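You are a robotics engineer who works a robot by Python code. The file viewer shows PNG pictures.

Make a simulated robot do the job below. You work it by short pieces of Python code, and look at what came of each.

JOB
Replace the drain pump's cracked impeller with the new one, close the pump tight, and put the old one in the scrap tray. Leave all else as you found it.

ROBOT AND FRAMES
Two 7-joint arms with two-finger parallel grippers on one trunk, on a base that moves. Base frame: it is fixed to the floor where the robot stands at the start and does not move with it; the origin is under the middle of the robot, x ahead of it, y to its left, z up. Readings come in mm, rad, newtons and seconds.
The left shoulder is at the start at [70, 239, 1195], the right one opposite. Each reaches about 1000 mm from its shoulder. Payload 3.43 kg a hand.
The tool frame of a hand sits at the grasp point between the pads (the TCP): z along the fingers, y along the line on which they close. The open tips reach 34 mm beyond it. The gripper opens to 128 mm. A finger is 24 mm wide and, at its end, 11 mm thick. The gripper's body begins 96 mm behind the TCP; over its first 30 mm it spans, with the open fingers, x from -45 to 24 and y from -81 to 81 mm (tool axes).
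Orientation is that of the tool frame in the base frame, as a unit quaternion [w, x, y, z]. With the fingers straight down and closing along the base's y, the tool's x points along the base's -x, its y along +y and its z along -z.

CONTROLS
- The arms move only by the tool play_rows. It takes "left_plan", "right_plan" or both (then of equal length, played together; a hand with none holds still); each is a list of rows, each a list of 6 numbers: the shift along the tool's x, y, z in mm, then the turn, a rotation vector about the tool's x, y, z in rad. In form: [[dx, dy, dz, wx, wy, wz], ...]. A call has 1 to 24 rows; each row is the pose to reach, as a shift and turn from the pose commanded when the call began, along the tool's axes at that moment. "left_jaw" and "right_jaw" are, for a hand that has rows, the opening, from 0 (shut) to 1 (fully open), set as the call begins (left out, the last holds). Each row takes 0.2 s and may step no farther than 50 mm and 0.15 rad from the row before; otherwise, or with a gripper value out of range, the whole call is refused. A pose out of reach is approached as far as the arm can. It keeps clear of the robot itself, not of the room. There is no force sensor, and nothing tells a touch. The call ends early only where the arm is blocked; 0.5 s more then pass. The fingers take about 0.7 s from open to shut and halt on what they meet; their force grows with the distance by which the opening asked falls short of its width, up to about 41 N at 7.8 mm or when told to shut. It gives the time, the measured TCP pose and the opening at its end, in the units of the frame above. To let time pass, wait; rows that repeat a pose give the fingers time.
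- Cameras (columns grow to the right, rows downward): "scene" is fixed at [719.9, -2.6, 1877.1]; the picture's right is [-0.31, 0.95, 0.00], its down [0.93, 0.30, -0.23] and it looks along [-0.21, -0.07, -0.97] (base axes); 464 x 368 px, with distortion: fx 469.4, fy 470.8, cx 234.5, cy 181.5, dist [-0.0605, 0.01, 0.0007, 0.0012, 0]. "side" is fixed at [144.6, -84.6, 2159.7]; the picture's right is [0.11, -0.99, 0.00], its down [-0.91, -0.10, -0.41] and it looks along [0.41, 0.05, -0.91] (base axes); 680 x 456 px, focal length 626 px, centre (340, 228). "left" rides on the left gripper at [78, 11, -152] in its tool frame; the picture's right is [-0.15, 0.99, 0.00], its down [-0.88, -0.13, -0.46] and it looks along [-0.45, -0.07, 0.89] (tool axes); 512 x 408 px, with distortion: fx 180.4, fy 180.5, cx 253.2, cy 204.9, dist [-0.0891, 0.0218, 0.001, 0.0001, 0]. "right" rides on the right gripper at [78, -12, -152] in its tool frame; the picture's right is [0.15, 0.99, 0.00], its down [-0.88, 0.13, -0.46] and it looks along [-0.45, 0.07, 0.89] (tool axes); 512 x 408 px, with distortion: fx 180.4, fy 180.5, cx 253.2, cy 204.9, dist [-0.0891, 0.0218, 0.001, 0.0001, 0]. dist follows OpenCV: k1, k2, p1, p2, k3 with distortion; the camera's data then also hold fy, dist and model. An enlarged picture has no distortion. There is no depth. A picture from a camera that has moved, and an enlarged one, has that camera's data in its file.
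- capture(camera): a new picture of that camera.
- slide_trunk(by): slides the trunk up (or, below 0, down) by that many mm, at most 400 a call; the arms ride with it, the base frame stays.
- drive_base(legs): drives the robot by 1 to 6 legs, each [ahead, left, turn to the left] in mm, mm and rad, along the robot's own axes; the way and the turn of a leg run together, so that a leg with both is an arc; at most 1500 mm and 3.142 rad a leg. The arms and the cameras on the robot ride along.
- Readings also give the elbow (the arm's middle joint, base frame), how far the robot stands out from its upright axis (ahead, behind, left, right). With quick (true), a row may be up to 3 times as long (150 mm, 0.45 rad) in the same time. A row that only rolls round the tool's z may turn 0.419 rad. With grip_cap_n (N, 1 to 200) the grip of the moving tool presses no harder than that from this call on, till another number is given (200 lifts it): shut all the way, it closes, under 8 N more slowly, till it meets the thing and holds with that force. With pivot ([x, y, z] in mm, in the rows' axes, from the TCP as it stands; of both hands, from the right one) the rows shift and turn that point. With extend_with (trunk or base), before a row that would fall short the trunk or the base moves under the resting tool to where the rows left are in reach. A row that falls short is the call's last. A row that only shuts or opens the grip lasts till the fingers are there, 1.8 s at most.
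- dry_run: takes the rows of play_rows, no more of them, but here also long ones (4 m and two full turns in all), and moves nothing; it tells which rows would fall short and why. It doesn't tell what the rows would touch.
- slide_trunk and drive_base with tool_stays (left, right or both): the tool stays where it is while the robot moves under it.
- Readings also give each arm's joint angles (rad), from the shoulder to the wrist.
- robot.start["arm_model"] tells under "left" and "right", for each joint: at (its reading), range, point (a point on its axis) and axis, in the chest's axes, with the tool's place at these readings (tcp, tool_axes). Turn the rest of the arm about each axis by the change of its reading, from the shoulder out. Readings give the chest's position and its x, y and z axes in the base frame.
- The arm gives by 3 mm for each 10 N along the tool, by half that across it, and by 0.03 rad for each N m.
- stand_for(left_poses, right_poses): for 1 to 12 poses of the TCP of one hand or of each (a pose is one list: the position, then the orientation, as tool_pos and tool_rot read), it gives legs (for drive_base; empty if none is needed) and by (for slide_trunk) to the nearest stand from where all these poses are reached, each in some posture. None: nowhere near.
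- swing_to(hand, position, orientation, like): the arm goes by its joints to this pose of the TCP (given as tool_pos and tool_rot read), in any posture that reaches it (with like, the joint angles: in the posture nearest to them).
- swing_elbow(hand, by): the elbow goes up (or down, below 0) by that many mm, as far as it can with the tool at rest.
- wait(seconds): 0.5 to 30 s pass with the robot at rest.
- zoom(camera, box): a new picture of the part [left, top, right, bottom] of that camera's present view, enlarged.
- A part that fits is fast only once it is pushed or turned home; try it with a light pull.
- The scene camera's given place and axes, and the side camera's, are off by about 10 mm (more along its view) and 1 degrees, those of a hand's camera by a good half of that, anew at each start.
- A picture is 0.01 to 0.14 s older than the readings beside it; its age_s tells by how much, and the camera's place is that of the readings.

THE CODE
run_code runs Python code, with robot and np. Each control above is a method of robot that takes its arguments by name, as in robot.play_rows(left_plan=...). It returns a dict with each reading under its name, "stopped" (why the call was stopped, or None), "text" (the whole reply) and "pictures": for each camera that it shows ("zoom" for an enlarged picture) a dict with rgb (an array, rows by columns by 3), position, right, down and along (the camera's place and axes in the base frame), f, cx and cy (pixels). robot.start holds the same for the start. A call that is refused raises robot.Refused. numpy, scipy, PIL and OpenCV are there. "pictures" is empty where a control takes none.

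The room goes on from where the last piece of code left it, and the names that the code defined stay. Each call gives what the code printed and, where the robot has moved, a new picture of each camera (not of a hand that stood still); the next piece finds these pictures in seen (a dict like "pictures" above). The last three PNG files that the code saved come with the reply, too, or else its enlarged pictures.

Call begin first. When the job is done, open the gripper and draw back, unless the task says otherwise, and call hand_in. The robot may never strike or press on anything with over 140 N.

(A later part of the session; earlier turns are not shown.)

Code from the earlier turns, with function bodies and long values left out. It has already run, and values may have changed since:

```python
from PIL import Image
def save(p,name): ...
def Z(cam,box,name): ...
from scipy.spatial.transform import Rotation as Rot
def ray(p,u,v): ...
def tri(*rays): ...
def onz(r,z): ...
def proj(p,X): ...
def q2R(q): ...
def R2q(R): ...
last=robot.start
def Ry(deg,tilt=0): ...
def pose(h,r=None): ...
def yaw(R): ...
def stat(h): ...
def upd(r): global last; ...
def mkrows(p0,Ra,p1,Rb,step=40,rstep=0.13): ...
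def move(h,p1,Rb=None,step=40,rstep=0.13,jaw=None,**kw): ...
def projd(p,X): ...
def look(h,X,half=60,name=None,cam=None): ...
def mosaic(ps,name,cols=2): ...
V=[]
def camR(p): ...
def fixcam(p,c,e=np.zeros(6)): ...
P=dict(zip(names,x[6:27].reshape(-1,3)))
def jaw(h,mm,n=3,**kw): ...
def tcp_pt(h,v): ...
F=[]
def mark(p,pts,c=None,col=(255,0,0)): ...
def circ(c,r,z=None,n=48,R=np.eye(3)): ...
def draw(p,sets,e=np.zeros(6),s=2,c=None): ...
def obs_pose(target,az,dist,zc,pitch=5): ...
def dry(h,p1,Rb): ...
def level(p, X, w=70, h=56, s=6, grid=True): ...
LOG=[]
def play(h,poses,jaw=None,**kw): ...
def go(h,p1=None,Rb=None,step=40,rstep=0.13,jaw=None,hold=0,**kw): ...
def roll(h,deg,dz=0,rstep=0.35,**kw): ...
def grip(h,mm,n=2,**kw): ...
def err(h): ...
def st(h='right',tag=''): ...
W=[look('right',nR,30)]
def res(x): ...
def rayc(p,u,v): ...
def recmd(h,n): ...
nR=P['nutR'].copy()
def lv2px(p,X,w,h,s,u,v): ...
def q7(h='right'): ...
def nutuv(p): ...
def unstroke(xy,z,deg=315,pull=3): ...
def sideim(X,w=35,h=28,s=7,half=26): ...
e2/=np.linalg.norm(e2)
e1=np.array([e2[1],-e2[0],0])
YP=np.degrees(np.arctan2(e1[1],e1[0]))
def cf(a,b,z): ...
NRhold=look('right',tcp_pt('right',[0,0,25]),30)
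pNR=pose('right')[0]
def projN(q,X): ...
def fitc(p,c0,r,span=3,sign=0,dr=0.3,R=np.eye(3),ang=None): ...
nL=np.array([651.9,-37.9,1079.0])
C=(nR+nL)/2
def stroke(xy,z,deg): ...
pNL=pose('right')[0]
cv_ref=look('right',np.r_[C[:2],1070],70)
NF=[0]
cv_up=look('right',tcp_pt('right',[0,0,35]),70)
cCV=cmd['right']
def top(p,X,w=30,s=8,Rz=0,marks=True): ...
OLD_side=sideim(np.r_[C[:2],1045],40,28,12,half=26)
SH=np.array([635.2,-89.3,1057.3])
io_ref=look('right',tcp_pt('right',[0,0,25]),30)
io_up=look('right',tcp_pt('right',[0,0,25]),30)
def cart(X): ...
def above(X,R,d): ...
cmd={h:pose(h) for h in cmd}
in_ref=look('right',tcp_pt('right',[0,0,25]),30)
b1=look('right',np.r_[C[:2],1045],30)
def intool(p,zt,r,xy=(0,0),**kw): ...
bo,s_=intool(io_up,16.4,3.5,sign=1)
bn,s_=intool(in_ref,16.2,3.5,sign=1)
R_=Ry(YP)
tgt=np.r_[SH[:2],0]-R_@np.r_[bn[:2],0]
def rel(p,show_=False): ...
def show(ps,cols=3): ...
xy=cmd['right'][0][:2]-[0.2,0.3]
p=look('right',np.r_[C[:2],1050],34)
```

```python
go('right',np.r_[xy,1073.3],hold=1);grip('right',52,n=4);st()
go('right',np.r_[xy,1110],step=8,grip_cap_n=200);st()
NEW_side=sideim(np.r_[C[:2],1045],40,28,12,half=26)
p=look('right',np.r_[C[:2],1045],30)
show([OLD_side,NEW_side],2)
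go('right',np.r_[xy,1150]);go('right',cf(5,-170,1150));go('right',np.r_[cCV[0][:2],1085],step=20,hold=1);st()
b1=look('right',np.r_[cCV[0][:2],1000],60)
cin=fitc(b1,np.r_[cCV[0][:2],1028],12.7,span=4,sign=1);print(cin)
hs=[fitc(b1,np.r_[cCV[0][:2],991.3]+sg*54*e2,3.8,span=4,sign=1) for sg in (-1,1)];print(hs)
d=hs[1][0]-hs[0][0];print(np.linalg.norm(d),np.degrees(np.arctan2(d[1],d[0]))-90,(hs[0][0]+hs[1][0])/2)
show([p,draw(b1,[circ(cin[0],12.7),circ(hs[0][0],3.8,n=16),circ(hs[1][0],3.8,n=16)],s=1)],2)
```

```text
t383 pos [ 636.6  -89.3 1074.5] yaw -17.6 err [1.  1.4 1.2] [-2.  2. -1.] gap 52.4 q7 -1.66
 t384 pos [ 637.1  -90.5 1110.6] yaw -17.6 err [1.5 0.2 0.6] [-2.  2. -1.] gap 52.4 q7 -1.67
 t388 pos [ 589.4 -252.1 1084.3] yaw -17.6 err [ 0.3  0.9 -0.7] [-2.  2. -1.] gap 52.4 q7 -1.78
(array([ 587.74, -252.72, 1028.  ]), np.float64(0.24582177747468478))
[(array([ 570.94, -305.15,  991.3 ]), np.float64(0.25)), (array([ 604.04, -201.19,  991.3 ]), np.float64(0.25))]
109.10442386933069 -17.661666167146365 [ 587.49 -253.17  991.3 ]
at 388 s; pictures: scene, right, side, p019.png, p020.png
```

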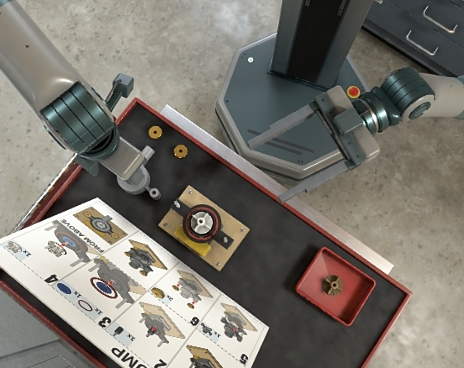

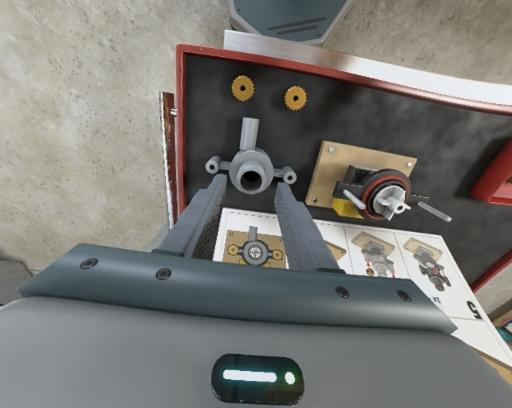

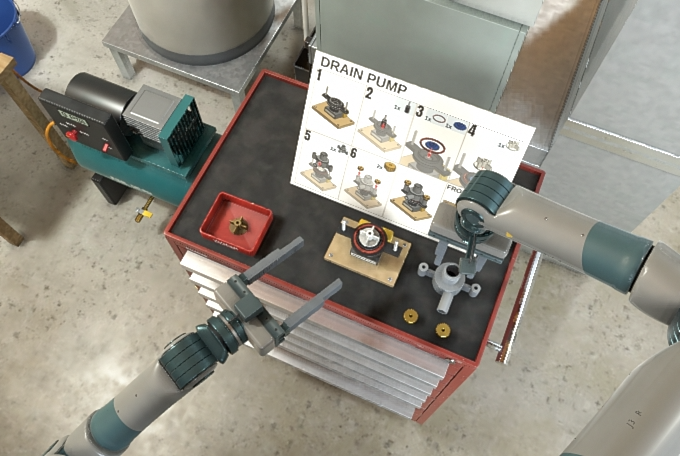

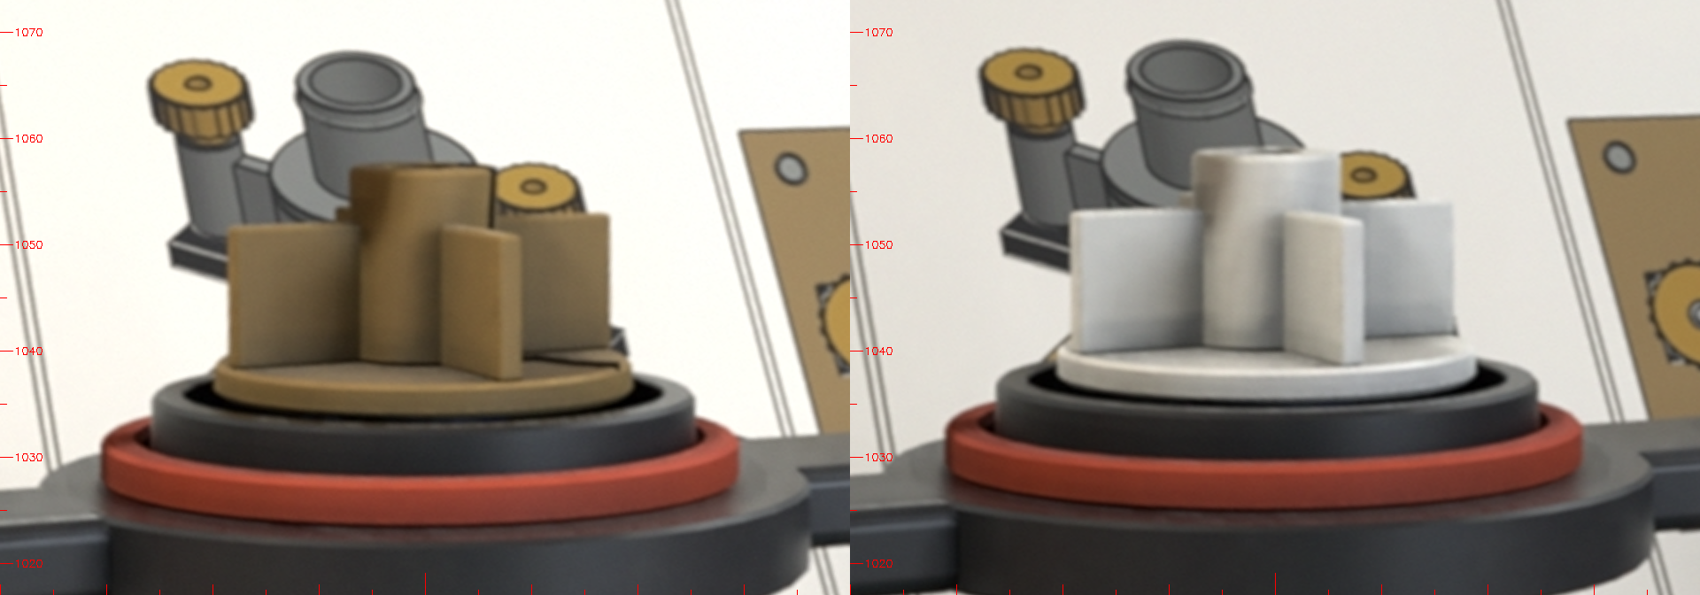

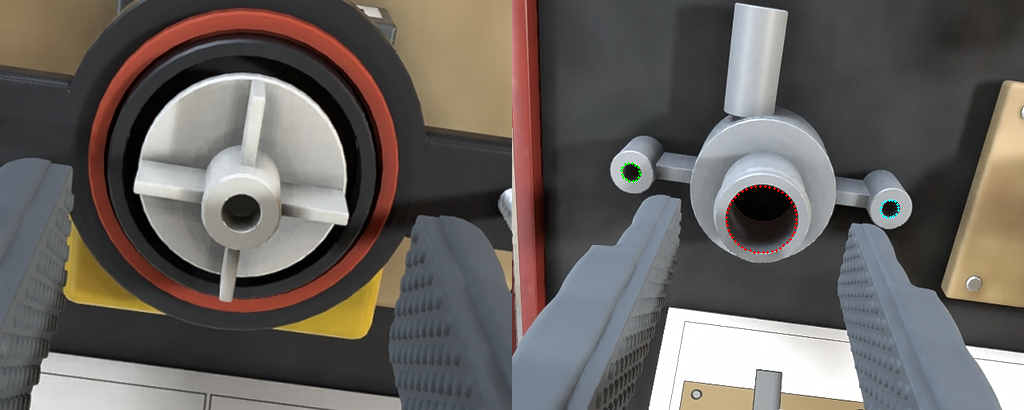

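```python
go('right',[588.0,-253.4,1040],Ry(YP),step=12,jaw=48);go('right',[588.0,-253.4,1030.7],step=5,hold=1);st()
grip('right',0,n=4);st()
go('right',cmd['right'][0]+[0,0,10],step=4);go('right',[588,-253.4,1165],step=25);assert last['right_finger_gap']>28
go('right',[635.6,-89.9,1165],step=25);go('right',[635.6,-89.9,1152],step=6,hold=2);st()
p=look('right',tcp_pt('right',[0,0,35]),70)
def lugs(p):
    q=[fitc(p,p['tp']+p['tR']@np.array([0,sg*54.3,39.5]),3.8,span=3,sign=1)[0] for sg in (-1,1)]
    sc_=[fitc(p,P[n],3.6,span=3,sign=0) for n in ('sFR','sFL')]
    m=(q[0]+q[1])/2;d=q[1]-q[0];ms=(sc_[0][0]+sc_[1][0])/2;ds=sc_[1][0]-sc_[0][0]
    print('lugs mid',m,'ang %.2f'%(np.degrees(np.arctan2(d[1],d[0]))-90),'screws mid',ms,'ang %.2f'%(np.degrees(np.arctan2(ds[1],ds[0]))-90),'rel e1,e2',np.array([(m-ms)@e1,(m-ms)@e2]),np.round([s[1] for s in sc_],2))
    return draw(p,[circ(c,3.8,n=14) for c in q]+[circ(s[0],3.6,n=14) for s in sc_],s=1)
show([lugs(cv_ref),lugs(cv_up),lugs(p)]);show(sideim(np.r_[C[:2],1070],85,30,8,half=50))
```

```text
t390 pos [ 587.2 -252.9 1030.5] yaw -17.7 err [-0.8  0.5 -0.2] [-1.  4. -3.] gap 48.3 q7 -1.77
 t392 pos [ 587.1 -252.8 1030.4] yaw -17.7 err [-0.9  0.6 -0.3] [-1.  4. -3.] gap 31.9 q7 -1.77
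 t397 pos [ 637.1  -88.9 1152.4] yaw -17.7 err [1.5 1.  0.4] [ 0.  0. -3.] gap 31.9 q7 -1.68
lugs mid [ 634.94  -86.88 1064.7 ] ang -15.04 screws mid [596.66 -78.61 972.66] ang -17.44 rel e1,e2 [39.    3.67] [0.15 0.18]
lugs mid [ 636.06  -90.07 1113.  ] ang -17.30 screws mid [596.36 -77.41 972.66] ang -17.47 rel e1,e2 [41.67 -0.09] [0.11 0.15]
lugs mid [ 637.1   -89.88 1112.9 ] ang -17.34 screws mid [595.86 -76.98 972.66] ang -17.47 rel e1,e2 [43.21  0.16] [0.12 0.15]
at 397 s; pictures: scene, right, side, p021.png, p022.png
```

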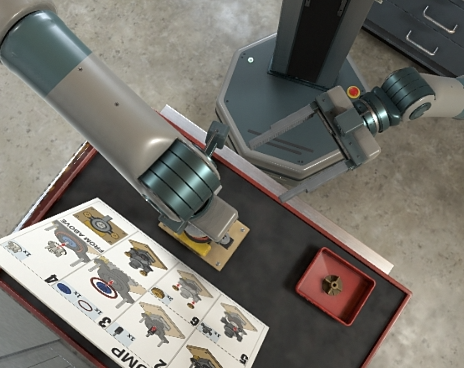

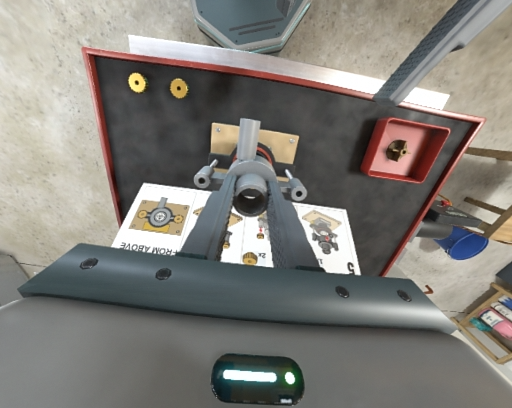

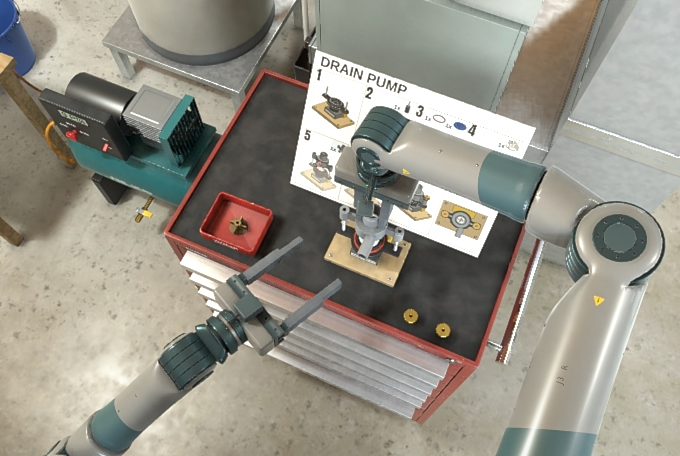

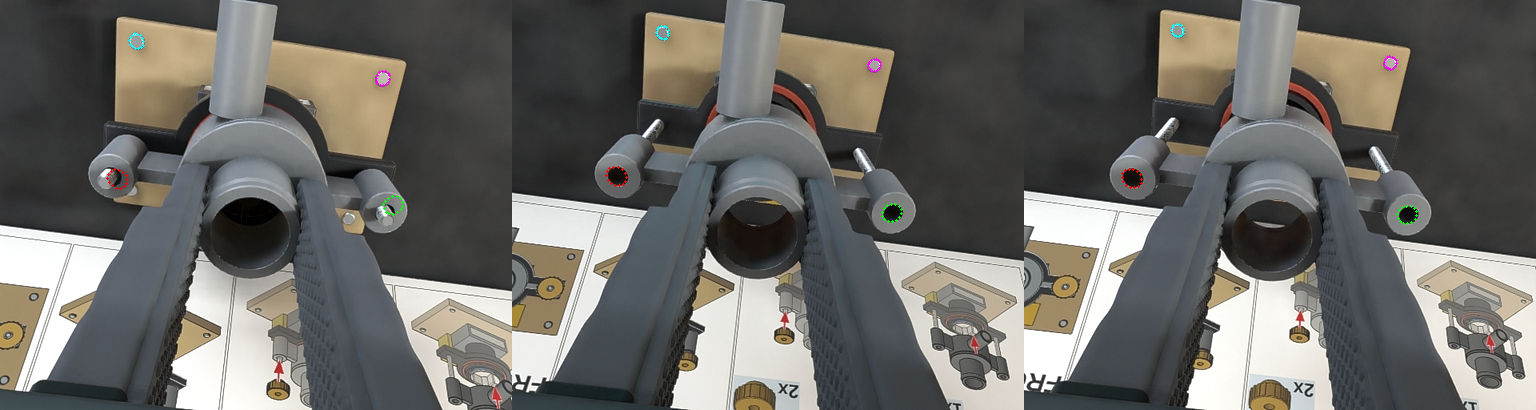

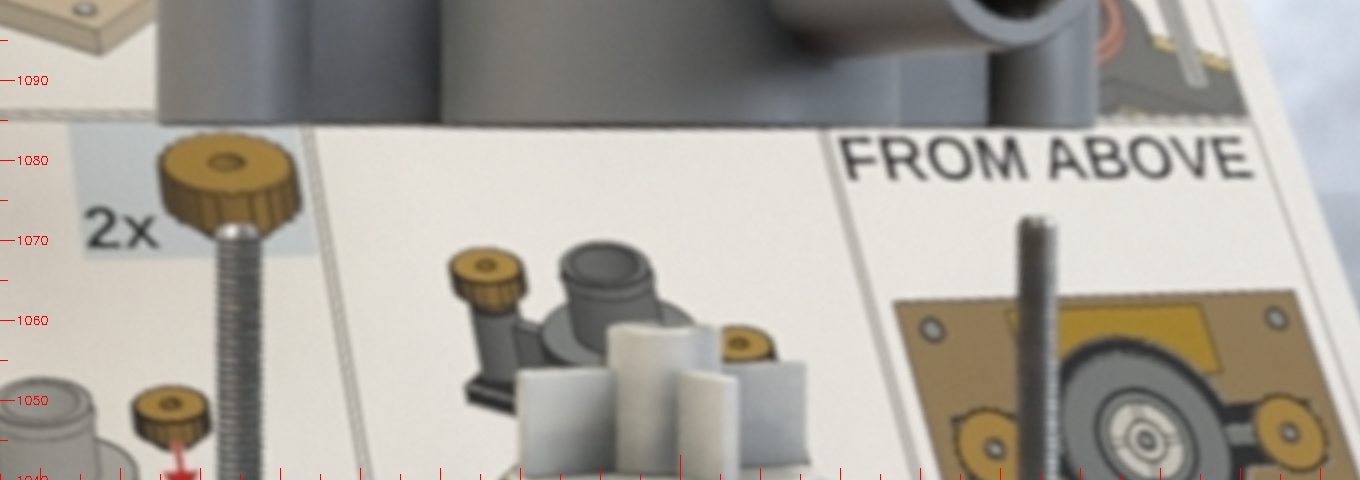

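```python
xy=cmd['right'][0][:2]-1.8*e1[:2]
go('right',np.r_[xy,1143],step=4,hold=2);st()
p=look('right',tcp_pt('right',[0,0,35]),70);im0=lugs(p)
ims=[sideim(np.r_[C[:2],1070],75,22,8,half=45)]
for z in (1141,1139.5,1138,1136,1134,1131):
    go('right',np.r_[xy,z],step=1.5,hold=1);st()
    if err('right')[0][2]>2.6: break
ims.append(sideim(np.r_[C[:2],1070],75,22,8,half=45));show(ims,1)
```

```text
t398 pos [ 634.5  -88.1 1143.1] yaw -17.7 err [0.6 1.3 0.1] [ 0.  0. -3.] gap 31.9 q7 -1.67
lugs mid [ 635.47  -87.4  1103.6 ] ang -17.57 screws mid [596.83 -75.26 972.66] ang -17.53 rel e1,e2 [40.51  0.09] [0.12 0.16]
 t399 pos [ 635.   -88.6 1140.8] yaw -17.7 err [ 1.1  0.8 -0.2] [ 0.  0. -3.] gap 31.9 q7 -1.67
 t400 pos [ 634.4  -88.7 1139.5] yaw -17.7 err [0.5 0.7 0. ] [ 2. -0. -3.] gap 31.9 q7 -1.67
 t400 pos [ 634.   -88.  1138.4] yaw -17.7 err [0.1 1.4 0.4] [ 0.  0. -3.] gap 31.9 q7 -1.67
 t401 pos [ 634.6  -87.8 1135.9] yaw -17.7 err [ 0.7  1.6 -0.1] [ 0.  0. -3.] gap 31.9 q7 -1.67
 t402 pos [ 635.   -88.1 1134. ] yaw -17.7 err [1.1 1.3 0. ] [ 0.  2. -3.] gap 31.9 q7 -1.67
 t402 pos [ 634.5  -86.5 1131.4] yaw -17.7 err [0.6 2.9 0.4] [ 0.  0. -3.] gap 31.9 q7 -1.66
at 403 s; pictures: scene, right, side, p023.png
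```

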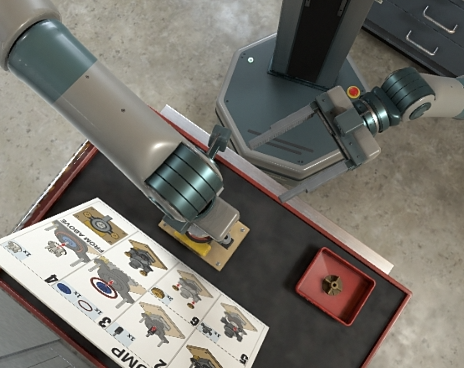

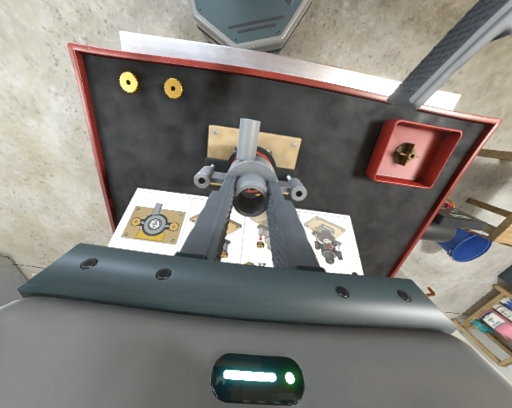

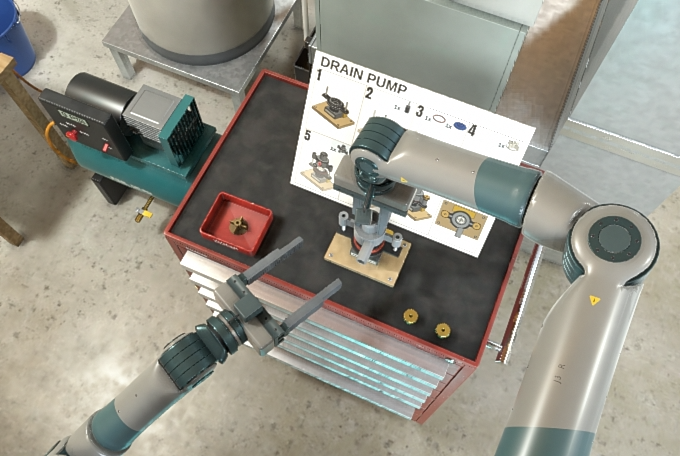

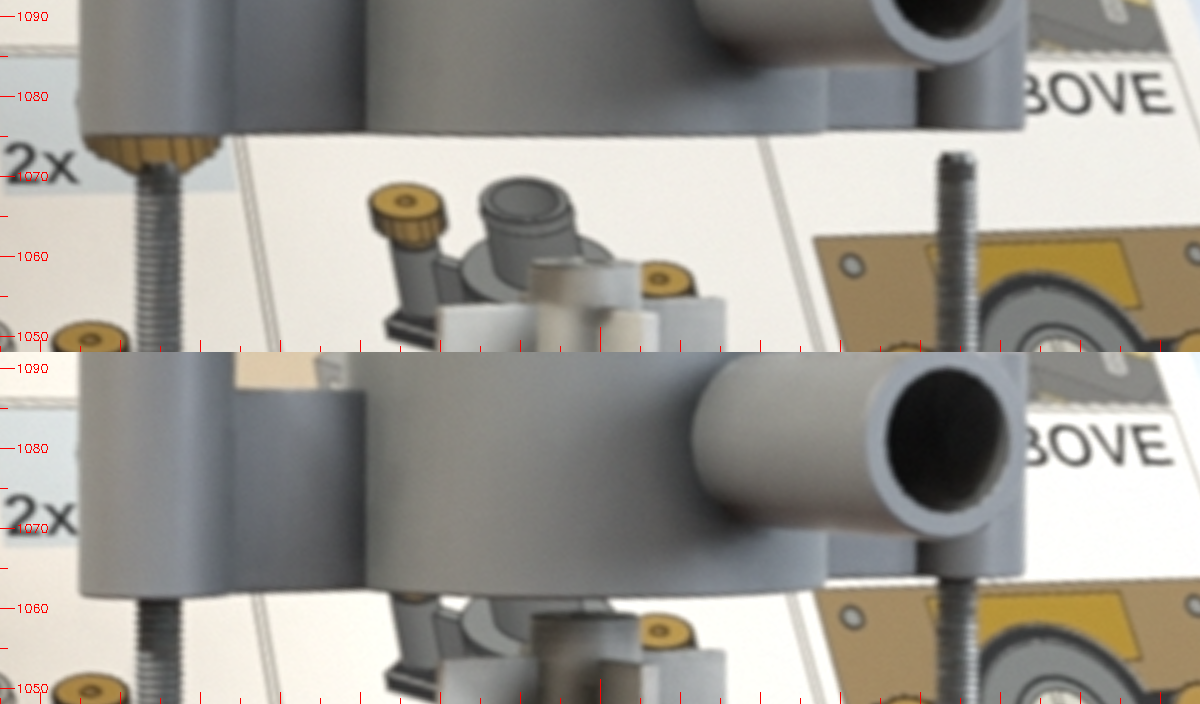

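```python
for z in (1125,1119,1113,1109,1107,1105,1103.5,1102,1100.5,1099):
    go('right',np.r_[xy,z],step=2,hold=1);st()
    if err('right')[0][2]>2.8: break
show(sideim(np.r_[C[:2],1060],85,50,6,half=50))
```

```text
t404 pos [ 634.7  -87.9 1124.8] yaw -17.7 err [ 0.8  1.5 -0.2] [ 0.  0. -3.] gap 31.9 q7 -1.66
 t405 pos [ 634.5  -88.2 1118.7] yaw -17.7 err [ 0.6  1.2 -0.3] [ 0.  0. -3.] gap 31.9 q7 -1.66
 t406 pos [ 634.8  -87.9 1113.4] yaw -17.7 err [0.9 1.5 0.4] [ 2. -0. -3.] gap 31.9 q7 -1.66
 t406 pos [ 634.8  -88.1 1109.2] yaw -17.7 err [0.9 1.3 0.2] [ 0.  0. -3.] gap 31.9 q7 -1.66
 t407 pos [ 635.4  -87.1 1106.8] yaw -17.7 err [ 1.5  2.3 -0.2] [ 0.  0. -3.] gap 31.9 q7 -1.66
 t408 pos [ 635.4  -89.2 1104.8] yaw -17.7 err [ 1.5  0.2 -0.2] [ 0.  0. -3.] gap 31.9 q7 -1.66
 t408 pos [ 635.9  -89.2 1104.3] yaw -17.7 err [2.  0.2 0.8] [ 0.  0. -3.] gap 31.9 q7 -1.66
 t409 pos [ 635.7  -88.1 1102.3] yaw -17.7 err [1.8 1.3 0.3] [ 2.  2. -3.] gap 31.9 q7 -1.66
 t410 pos [ 635.4  -88.2 1102.3] yaw -17.7 err [1.5 1.2 1.8] [ 2. -0. -3.] gap 31.9 q7 -1.66
 t410 pos [ 635.4  -88.2 1102.3] yaw -17.7 err [1.5 1.2 3.3] [ 2. -0. -3.] gap 31.9 q7 -1.66
at 410 s; pictures: scene, right, side, p024.png
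```

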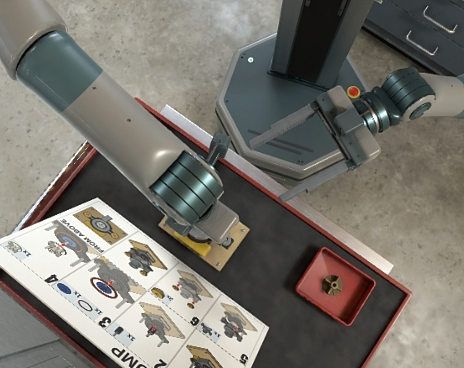

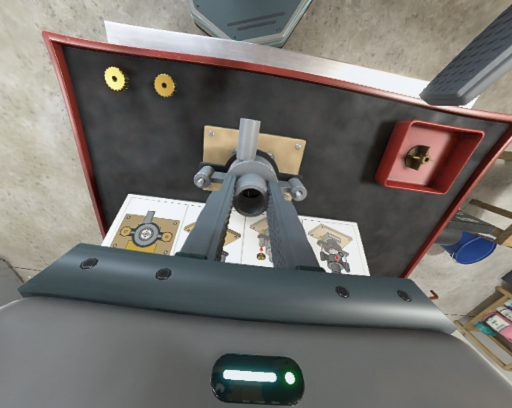

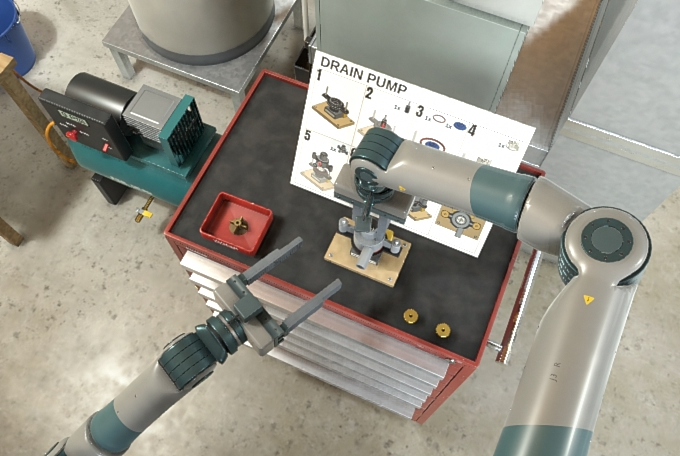

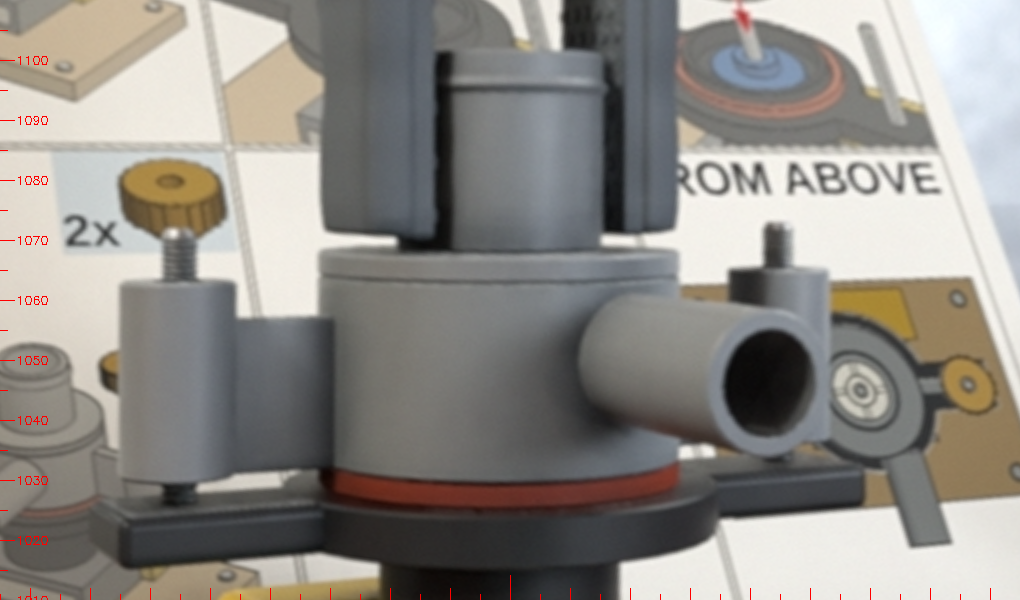

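```python
go('right',np.r_[xy,1102],hold=1);grip('right',48,n=3);st()
go('right',np.r_[xy,1150],step=10);recmd('right',8)
def picknut(pos):
    go('right',np.r_[pos[:2],1150],Ry(YP),jaw=42);go('right',np.r_[pos[:2],1022],step=30,hold=1)
    X=np.r_[pos[:2],978.0];p=look('right',X,30);c,s_=fitc(p,X,3.5,span=4,sign=1)
    # offset from the hand as the camera sees it (free of reading noise)
    o=inhand(p,c);print('nut',c,s_,'in tool',o)
    d=cmd['right'][1]@np.r_[o[:2],0]
    go('right',np.r_[cmd['right'][0][:2]+d[:2],998.3],step=6,hold=1);st()
    grip('right',0,n=3);st()
    go('right',cmd['right'][0]+[0,0,12],step=5);go('right',np.r_[pos[:2],1150],step=30);assert last['right_finger_gap']>20
    return p
# mean camera place in the tool frame
allp=[q for q in V+W+F+[io_up,in_ref,cv_ref,cv_up,io_ref] ]
CT=np.mean([q['tR'].T@(q['position']-q['tp']) for q in allp],0)
CR=Rot.from_matrix([q['tR'].T@camR(q) for q in allp]).mean().as_matrix();print(CT)
def toolpose(p):
    R=camR(p)@CR.T;return p['position']-R@CT,R
def inhand(p,X):
    t,R=toolpose(p);return R.T@(np.array(X)-t)
p0=picknut(pNR)
go('right',[nR[0],nR[1],1150]);roll('right',np.degrees(q7()+2.75),rstep=0.35)
go('right',[nR[0],nR[1],1111.5],step=10,hold=2);st()
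p=look('right',tcp_pt('right',[0,0,35]),30)
show([p0,p,sideim(nR+[0,0,-4])])
```

```text
t412 pos [ 634.3  -87.6 1100.3] yaw -17.7 err [ 0.4  1.8 -1.7] [ 2.  2. -3.] gap 47.9 q7 -1.66
recmd [1.32 1.06 0.45] [ 1.56  0.27 -2.6 ]
[  77.58  -11.32 -152.86]
nut [ 506.75 -183.7   978.  ] 0.25 in tool [-1.84  0.97 44.12]
 t418 pos [ 507.2 -182.1  996.9] yaw -17.7 err [-1.3  0.4 -1.4] [ 2.  2. -3.] gap 42.1 q7 -1.42
 t419 pos [ 506.7 -181.9  996.8] yaw -17.7 err [-1.8  0.6 -1.5] [ 3.  4. -3.] gap 24.1 q7 -1.42
 t426 pos [ 618.4 -140.2 1109.3] yaw 43.2 err [-1.   0.8 -2.2] [ 4.  1. -2.] gap 24.1 q7 -2.74
at 426 s; pictures: scene, right, side, p025.png
```

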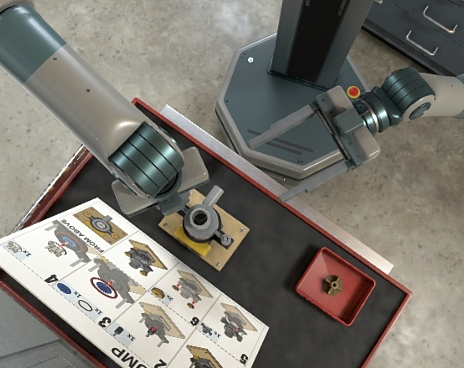

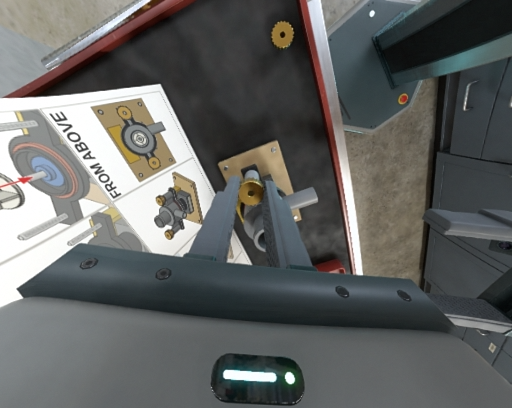

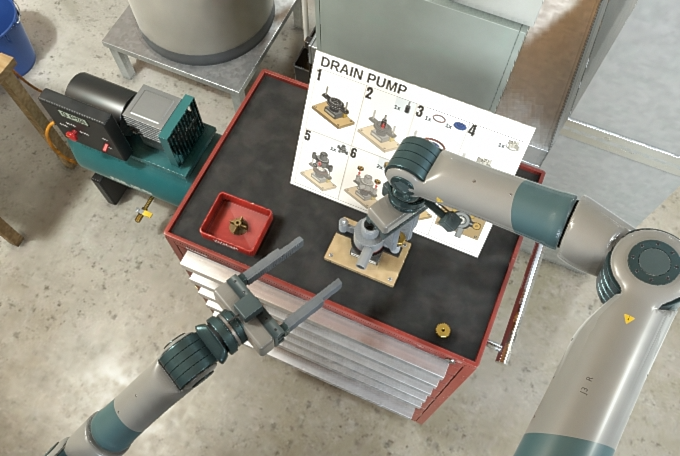

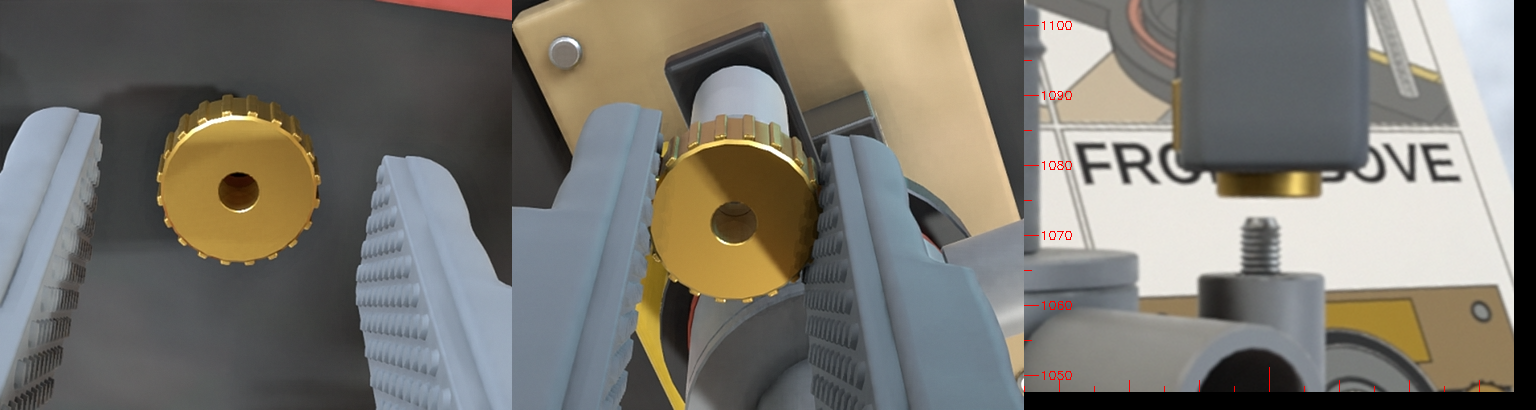

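```python
def nutrel(p,stud,screw,zt=18.9):
    t,R=toolpose(p)
    c,s1=fitc(p,t+R@np.array([0,0,zt]),3.5,sign=1);sc_,s2=fitc(p,P[screw],3.4,span=3,sign=0)
    d=(c-sc_)-(stud-P[screw]);print('nut in tool',inhand(p,c),'screw',sc_-P[screw],'nut-stud',d[:2],'in tool axes',(R.T@(d*[1,1,0]))[:2],round(s1,2),round(s2,2))
    return d,draw(p,[circ(c,3.5,n=14),circ(sc_,3.4,n=14)],s=1)
d,im=nutrel(p,nR,'sFR')
print('when taken off:');nutrel(NRhold,nR,'sFR',20.3) if False else None
for q in (W[0],W[7]):
    c,_=fitc(q,nR,3.5,sign=1);sc_,_=fitc(q,P['sFR'],3.4,span=3);print((c-sc_)-(nR-P['sFR']))
recmd('right',1)
rdir=np.cross((nR-pose('left')[0]+pose('left')[1]@np.array([-78,-11,152.]))*[1,1,0],[0,0,1.]);rdir/=np.linalg.norm(rdir);print(rdir,'side says 1.3, hand says',d@rdir)
show(im)
```

```text
nut in tool [ 0.35 -0.01 18.9 ] screw [-2.4   2.55  0.  ] nut-stud [ 3.55 -4.08] in tool axes [ 0.19 -5.4 ] 0.22 0.0
when taken off:
[-3.15  4.2   0.  ]
[-0.4  -0.05  0.  ]
recmd [-0.97  0.78 -2.2 ] [ 3.72  1.47 -1.76]
[-0.78 -0.62  0.  ] side says 1.3, hand says -0.24939374807620884
at 426 s; pictures: p026.png
```

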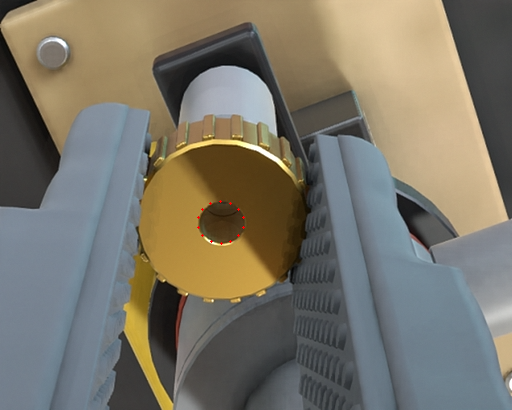

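```python
d,im=nutrel(p,nR,'sBR')
q=W[0];c,_=fitc(q,nR,3.5,sign=1);sc_,s2=fitc(q,P['sBR'],3.4,span=3);base=(c-sc_)-(nR-P['sBR']);print('baseline',base,s2)
d=d-base;print(d,'side says 1.3, hand says',d@rdir)
perp=np.array([rdir[1],-rdir[0],0]);corr=-(1.3*rdir+(d@perp)*perp);print(corr)
go('right',cmd['right'][0]+corr+[0,0,-1],Ry(yaw(cmd['right'][1])),hold=2);st()
p=look('right',tcp_pt('right',[0,0,35]),30);d,im=nutrel(p,nR,'sBR');print(d-base)
show([im,sideim(nR+[0,0,-4],20,16,13)],2)
```

```text
nut in tool [ 0.35 -0.01 18.9 ] screw [ 1.8  -0.95  0.  ] nut-stud [-0.65 -0.58] in tool axes [0.87 0.02] 0.22 0.17
baseline [0.35 0.15 0.  ] 0.17093521302898843
[-1.   -0.73 11.51] side says 1.3, hand says 1.2377049591107703
[ 1.05  0.77 -0.  ]
 t427 pos [ 619.5 -140.6 1109.8] yaw 43.2 err [ 0.  -1.2  1.5] [-4.  0. -0.] gap 24.1 q7 -2.73
nut in tool [ 0.25  0.03 18.9 ] screw [-0.25  1.75  0.  ] nut-stud [ 0.23 -0.62] in tool axes [ 0.26 -0.61] 0.23 0.17
[-0.12 -0.77 11.23]
at 427 s; pictures: scene, side, p027.png
```

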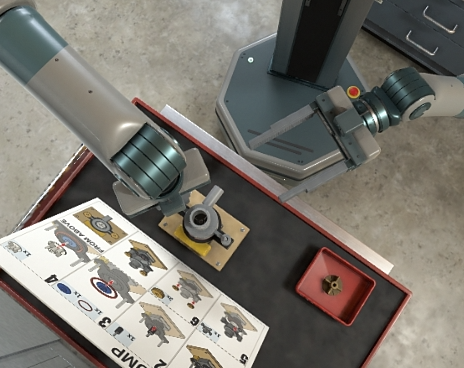

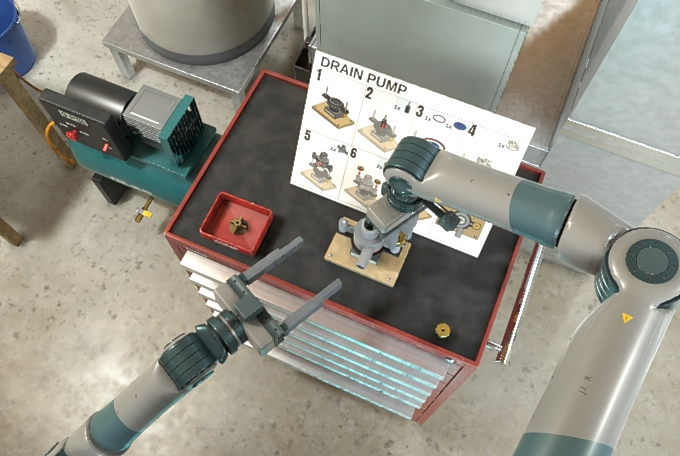

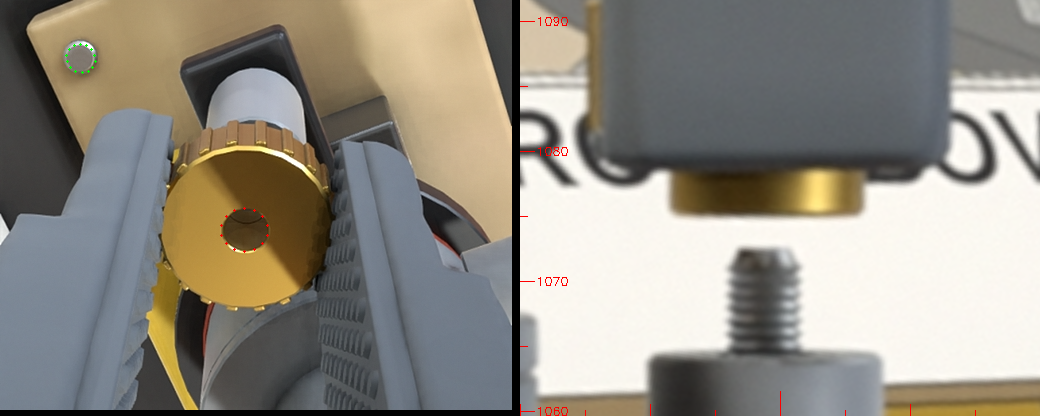

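```python
base_=cmd['right'][0]+[-0.15,0.5,0]
for dz in (-2,-4,-5.5,-7,-8.5):
    go('right',base_+[0,0,dz],step=1.5,hold=1);st()
ims=[sideim(nR+[0,0,-8],25,20,10)]
roll('right',-90,dz=-0.25,rstep=0.15);st();ims.append(sideim(nR+[0,0,-8],25,20,10))
roll('right',-220,dz=-0.6,rstep=0.25);st();ims.append(sideim(nR+[0,0,-8],25,20,10))
show(ims)
```

```text
t428 pos [ 619.3 -139.9 1107.3] yaw 43.2 err [-0. -1.  1.] [-4.  0. -0.] gap 24.1 q7 -2.73
 t429 pos [ 619.8 -140.1 1107.2] yaw 43.2 err [ 0.5 -1.2  2.9] [-6. -0. -0.] gap 24.1 q7 -2.73
 t429 pos [ 620.7 -140.2 1102.9] yaw 43.2 err [ 1.4 -1.3  0.1] [-6. -0. -0.] gap 24.1 q7 -2.73
 t430 pos [ 620.6 -139.8 1103.9] yaw 43.1 err [ 1.3 -0.9  2.6] [-4.  0. -2.] gap 24.1 q7 -2.73
 t430 pos [ 620.6 -139.8 1103.9] yaw 43.1 err [ 1.3 -0.9  4.1] [-4.  0. -2.] gap 24.1 q7 -2.73
 t433 pos [ 620.7 -140.2 1103.7] yaw -46.6 err [ 1.4 -1.3  4.2] [-1.  3.  5.] gap 24.1 q7 -1.18
 t438 pos [ 620.6 -141.  1101.3] yaw 93.6 err [ 1.3 -2.1  2.3] [-1.  1.  7.] gap 24.1 q7 2.65
at 438 s; pictures: scene, right, side, p028.png
```

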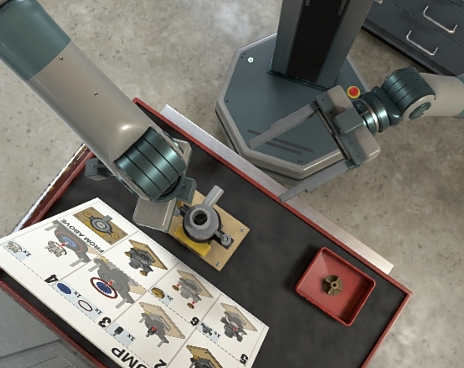

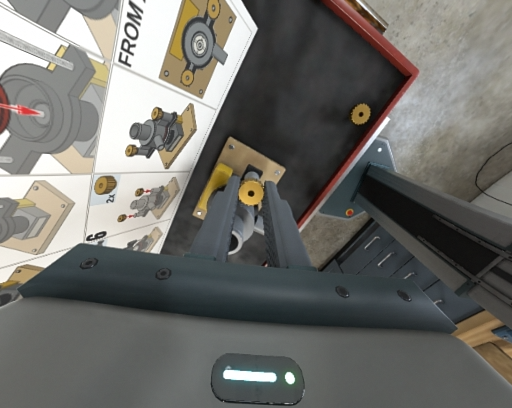

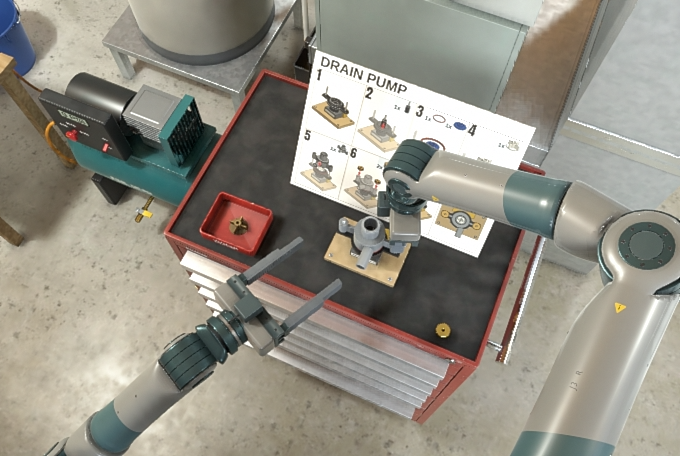

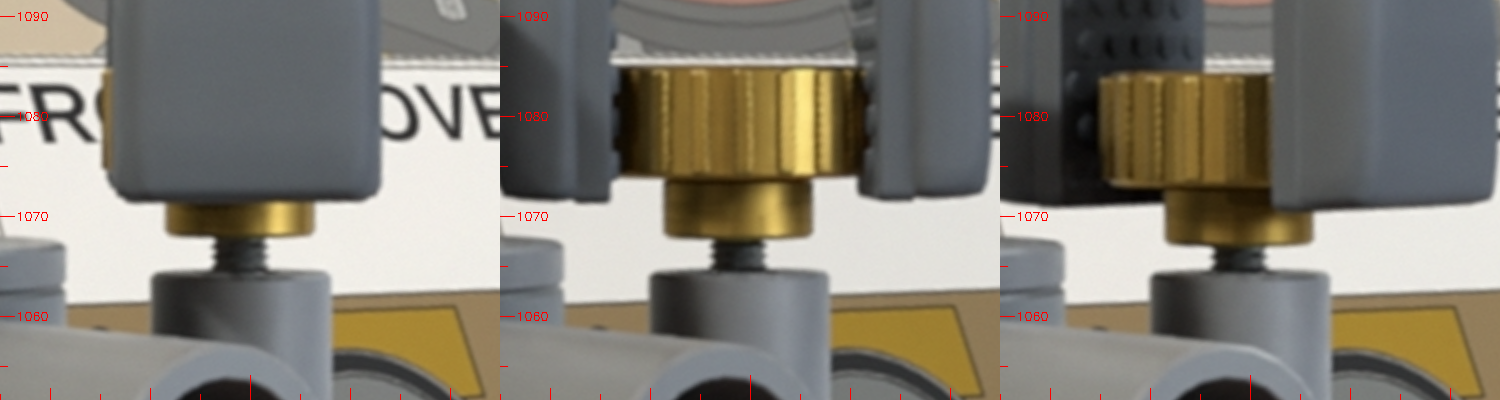

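```python
cR=np.array([620.0,-139.7,0])
go('right',np.r_[cR[:2],1103.5],hold=2);st('right','pull');ims=[sideim(nR+[0,0,-8],25,20,10)]
go('right',np.r_[cR[:2],1101],hold=1);grip('right',37,n=3);st('right','open');tR=310
def centre(stud,ztop):
    p=look('right',stud,30);c,s_=fitc(p,np.r_[stud[:2],ztop],3.5,sign=1);o=inhand(p,c);return cmd['right'][1]@np.r_[o[:2],0],o
print(centre(nR,1082.2))
for i in range(2):
    stroke(cR,1101.8,-310);tR+=310;ims.append(sideim(nR+[0,0,-8],25,20,10))
grip('right',37,n=3);st();print(centre(nR,1080.6))
show(ims)
```

```text
pull t438 pos [ 620.7 -141.  1101.3] yaw 93.4 err [ 0.7 -1.3 -2.2] [-0. -0.  4.] gap 24.1 q7 2.65
open t440 pos [ 619.4 -140.1 1103.8] yaw 93.4 err [-0.6 -0.4  2.8] [-0.  3.  4.] gap 37.1 q7 2.64
(array([-0.67,  0.  , -0.  ]), array([-0.04,  0.67, 20.18]))
 t451 pos [ 619.9 -139.3 1102.6] yaw 94.2 err [-0.1  0.4  1.7] [-1. -1.  5.] gap 24.5 q7 2.63
 t463 pos [ 619.1 -140.5 1102.6] yaw 94.1 err [-0.9 -0.8  1.7] [-3. -0.  2.] gap 24.7 q7 2.64
 t464 pos [ 619.4 -141.  1102.7] yaw 94.1 err [-0.6 -1.3  1.8] [-0. -0.  2.] gap 36.6 q7 2.64
(array([-0.37, -0.01, -0.  ]), array([-0.02,  0.37, 21.14]))
at 464 s; pictures: scene, right, side, p029.png
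```

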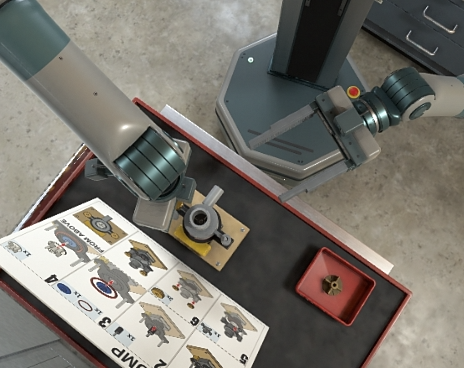

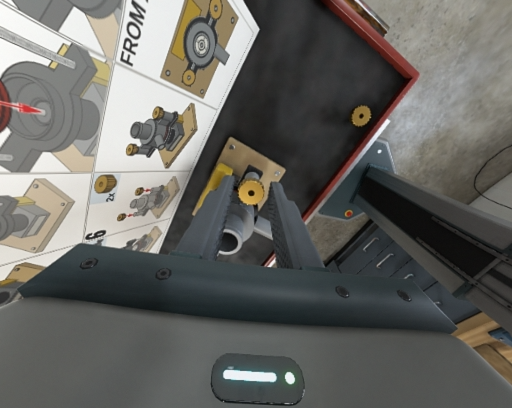

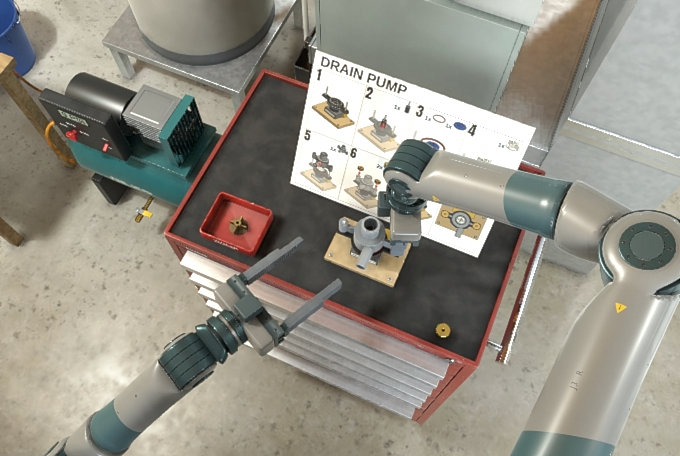

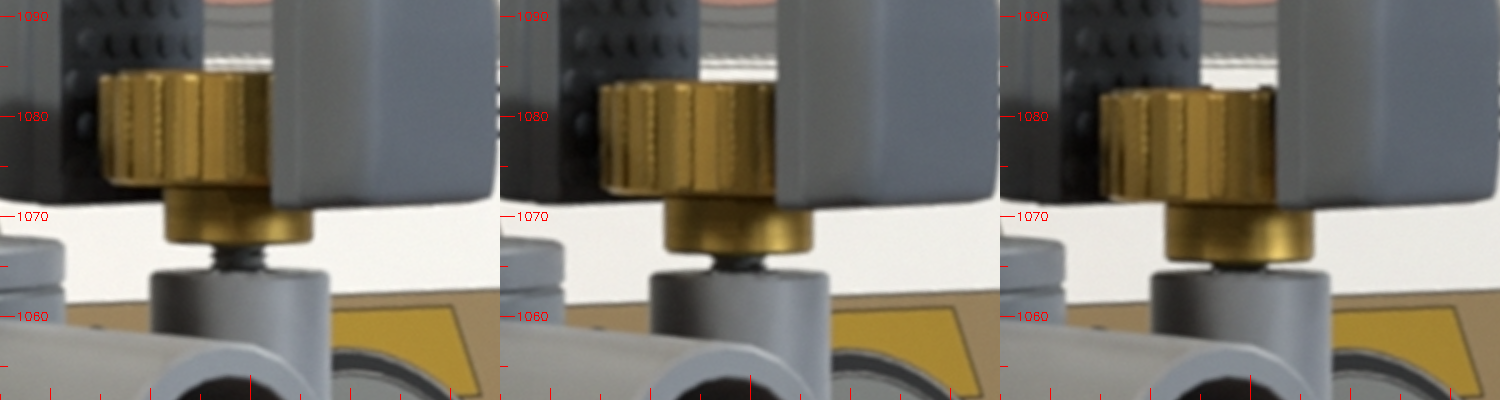

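```python
go('right',np.r_[cR[:2],1150],step=10);st();k0=len(LOG)
roll('right',(YP-yaw(cmd['right'][1]))%360,rstep=0.4);recmd('right',3)
p0=picknut(pNL)
go('right',[nL[0],nL[1],1155]);roll('right',np.degrees(q7()+2.75),rstep=0.35)
go('right',[nL[0],nL[1],1112],Ry(yaw(cmd['right'][1])),step=10,hold=2);st()
p=look('right',tcp_pt('right',[0,0,35]),60)
show([p0,p,sideim(nL+[0,0,-4],20,16,13,half=30)])
```

```text
t465 pos [ 620.  -139.8 1151.9] yaw 94.1 err [ 0.  -0.1  1.9] [-0. -0.  2.] gap 36.6 q7 2.61
recmd [ 0.73 -0.53  1.83] [-2.14  0.3   2.17]
nut [ 486.1 -246.5  978. ] 0.25 in tool [-0.68  0.96 43.92]
 t473 pos [ 486.2 -244.6  998.7] yaw -17.4 err [-0.4  0.4  0.4] [1. 4. 4.] gap 41.5 q7 -1.53
 t474 pos [ 485.8 -246.4  998.2] yaw -17.4 err [-0.8 -1.4 -0.1] [1. 4. 4.] gap 24.2 q7 -1.53
 t482 pos [ 650.1  -38.4 1112.3] yaw 44.2 err [-1.8 -0.5  0.3] [-1.  2. -3.] gap 24.2 q7 -2.73
at 482 s; pictures: scene, right, side, p030.png
```

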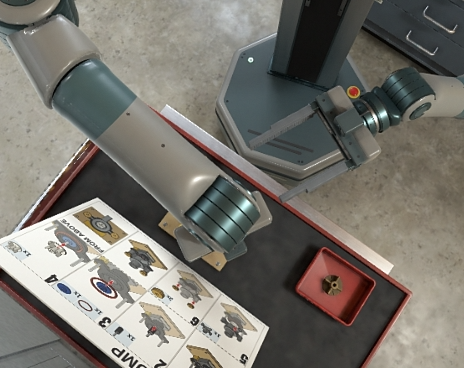

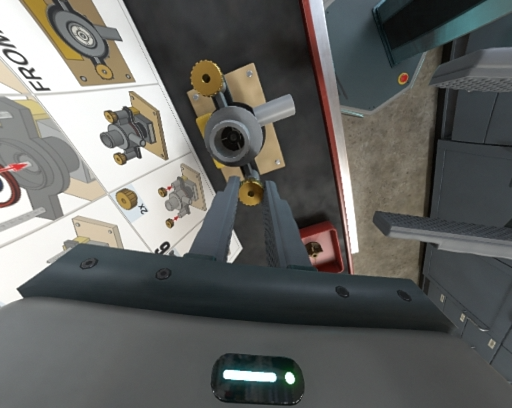

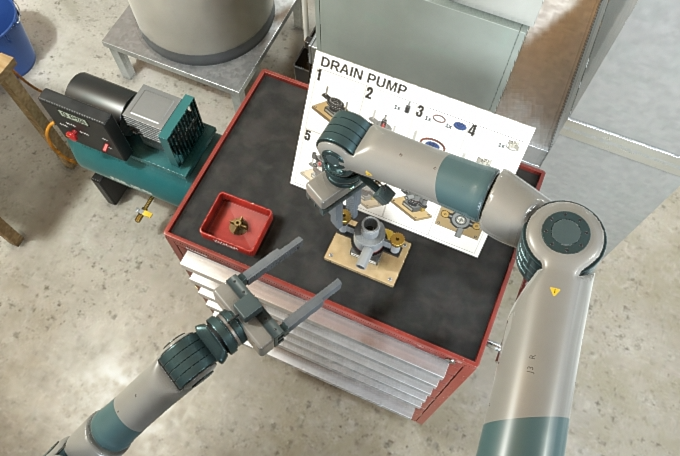

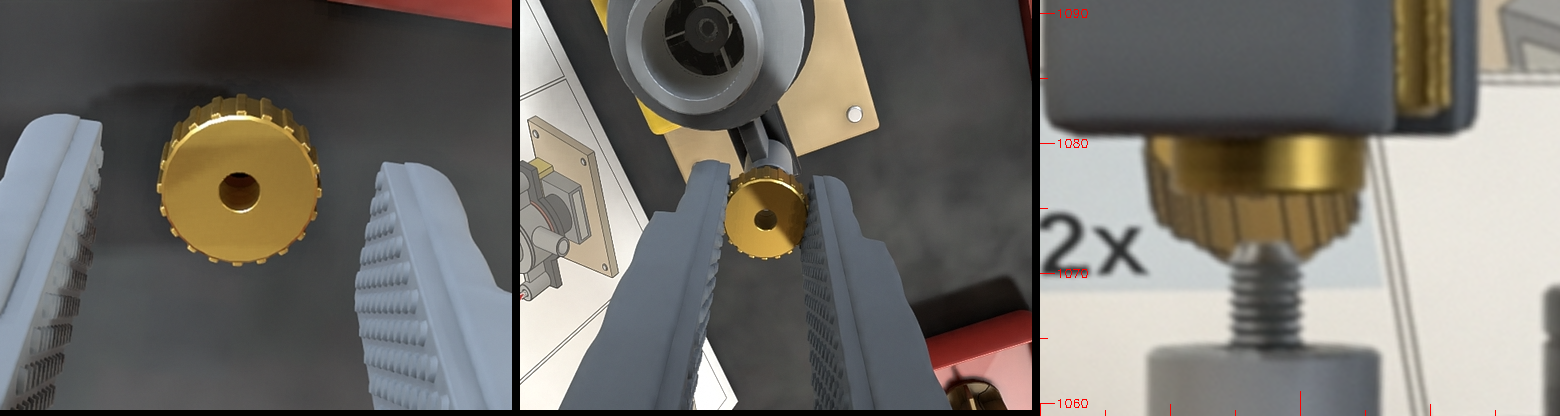

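```python
stL=P['nutL']-0.35*e2
p=look('right',tcp_pt('right',[0,12,45]),38);d,im=nutrel(p,stL,'sFL',20.2)
rdirL=np.cross((nL-pose('left')[0]+pose('left')[1]@np.array([-78,-11,152.]))*[1,1,0],[0,0,1.]);rdirL/=np.linalg.norm(rdirL)
perp=np.array([rdirL[1],-rdirL[0],0]);print('side 0.15, hand',d@rdirL,'perp',d@perp)
corr=-(0.15*rdirL+np.clip(d@perp,-2,2)*perp)
go('right',cmd['right'][0]+corr+[0,0,-2],hold=2);st()
p=look('right',tcp_pt('right',[0,12,45]),38);d,im=nutrel(p,stL,'sFL',20.2);print(d@rdirL,d@perp)
show([im,sideim(nL+[0,0,-4],20,16,13,half=30)],2)
```

```text
nut in tool [-0.7   0.29 20.2 ] screw [-0.35 -1.95  0.  ] nut-stud [-0.48  0.84] in tool axes [-0.24  0.93] 0.23 0.23
side 0.15, hand -0.42744400660013515 perp 0.8656178945102173
 t483 pos [ 652.9  -39.1 1109.9] yaw 44.2 err [ 0.2 -0.8 -0.1] [-1.  2. -3.] gap 24.2 q7 -2.74
nut in tool [-0.63  0.29 20.2 ] screw [-0.2  -0.95  0.  ] nut-stud [ 0.21 -0.49] in tool axes [ 0.19 -0.5 ] 0.23 0.22
0.29155050561416324 -0.4498914858586289
at 483 s; pictures: scene, side, p031.png
```

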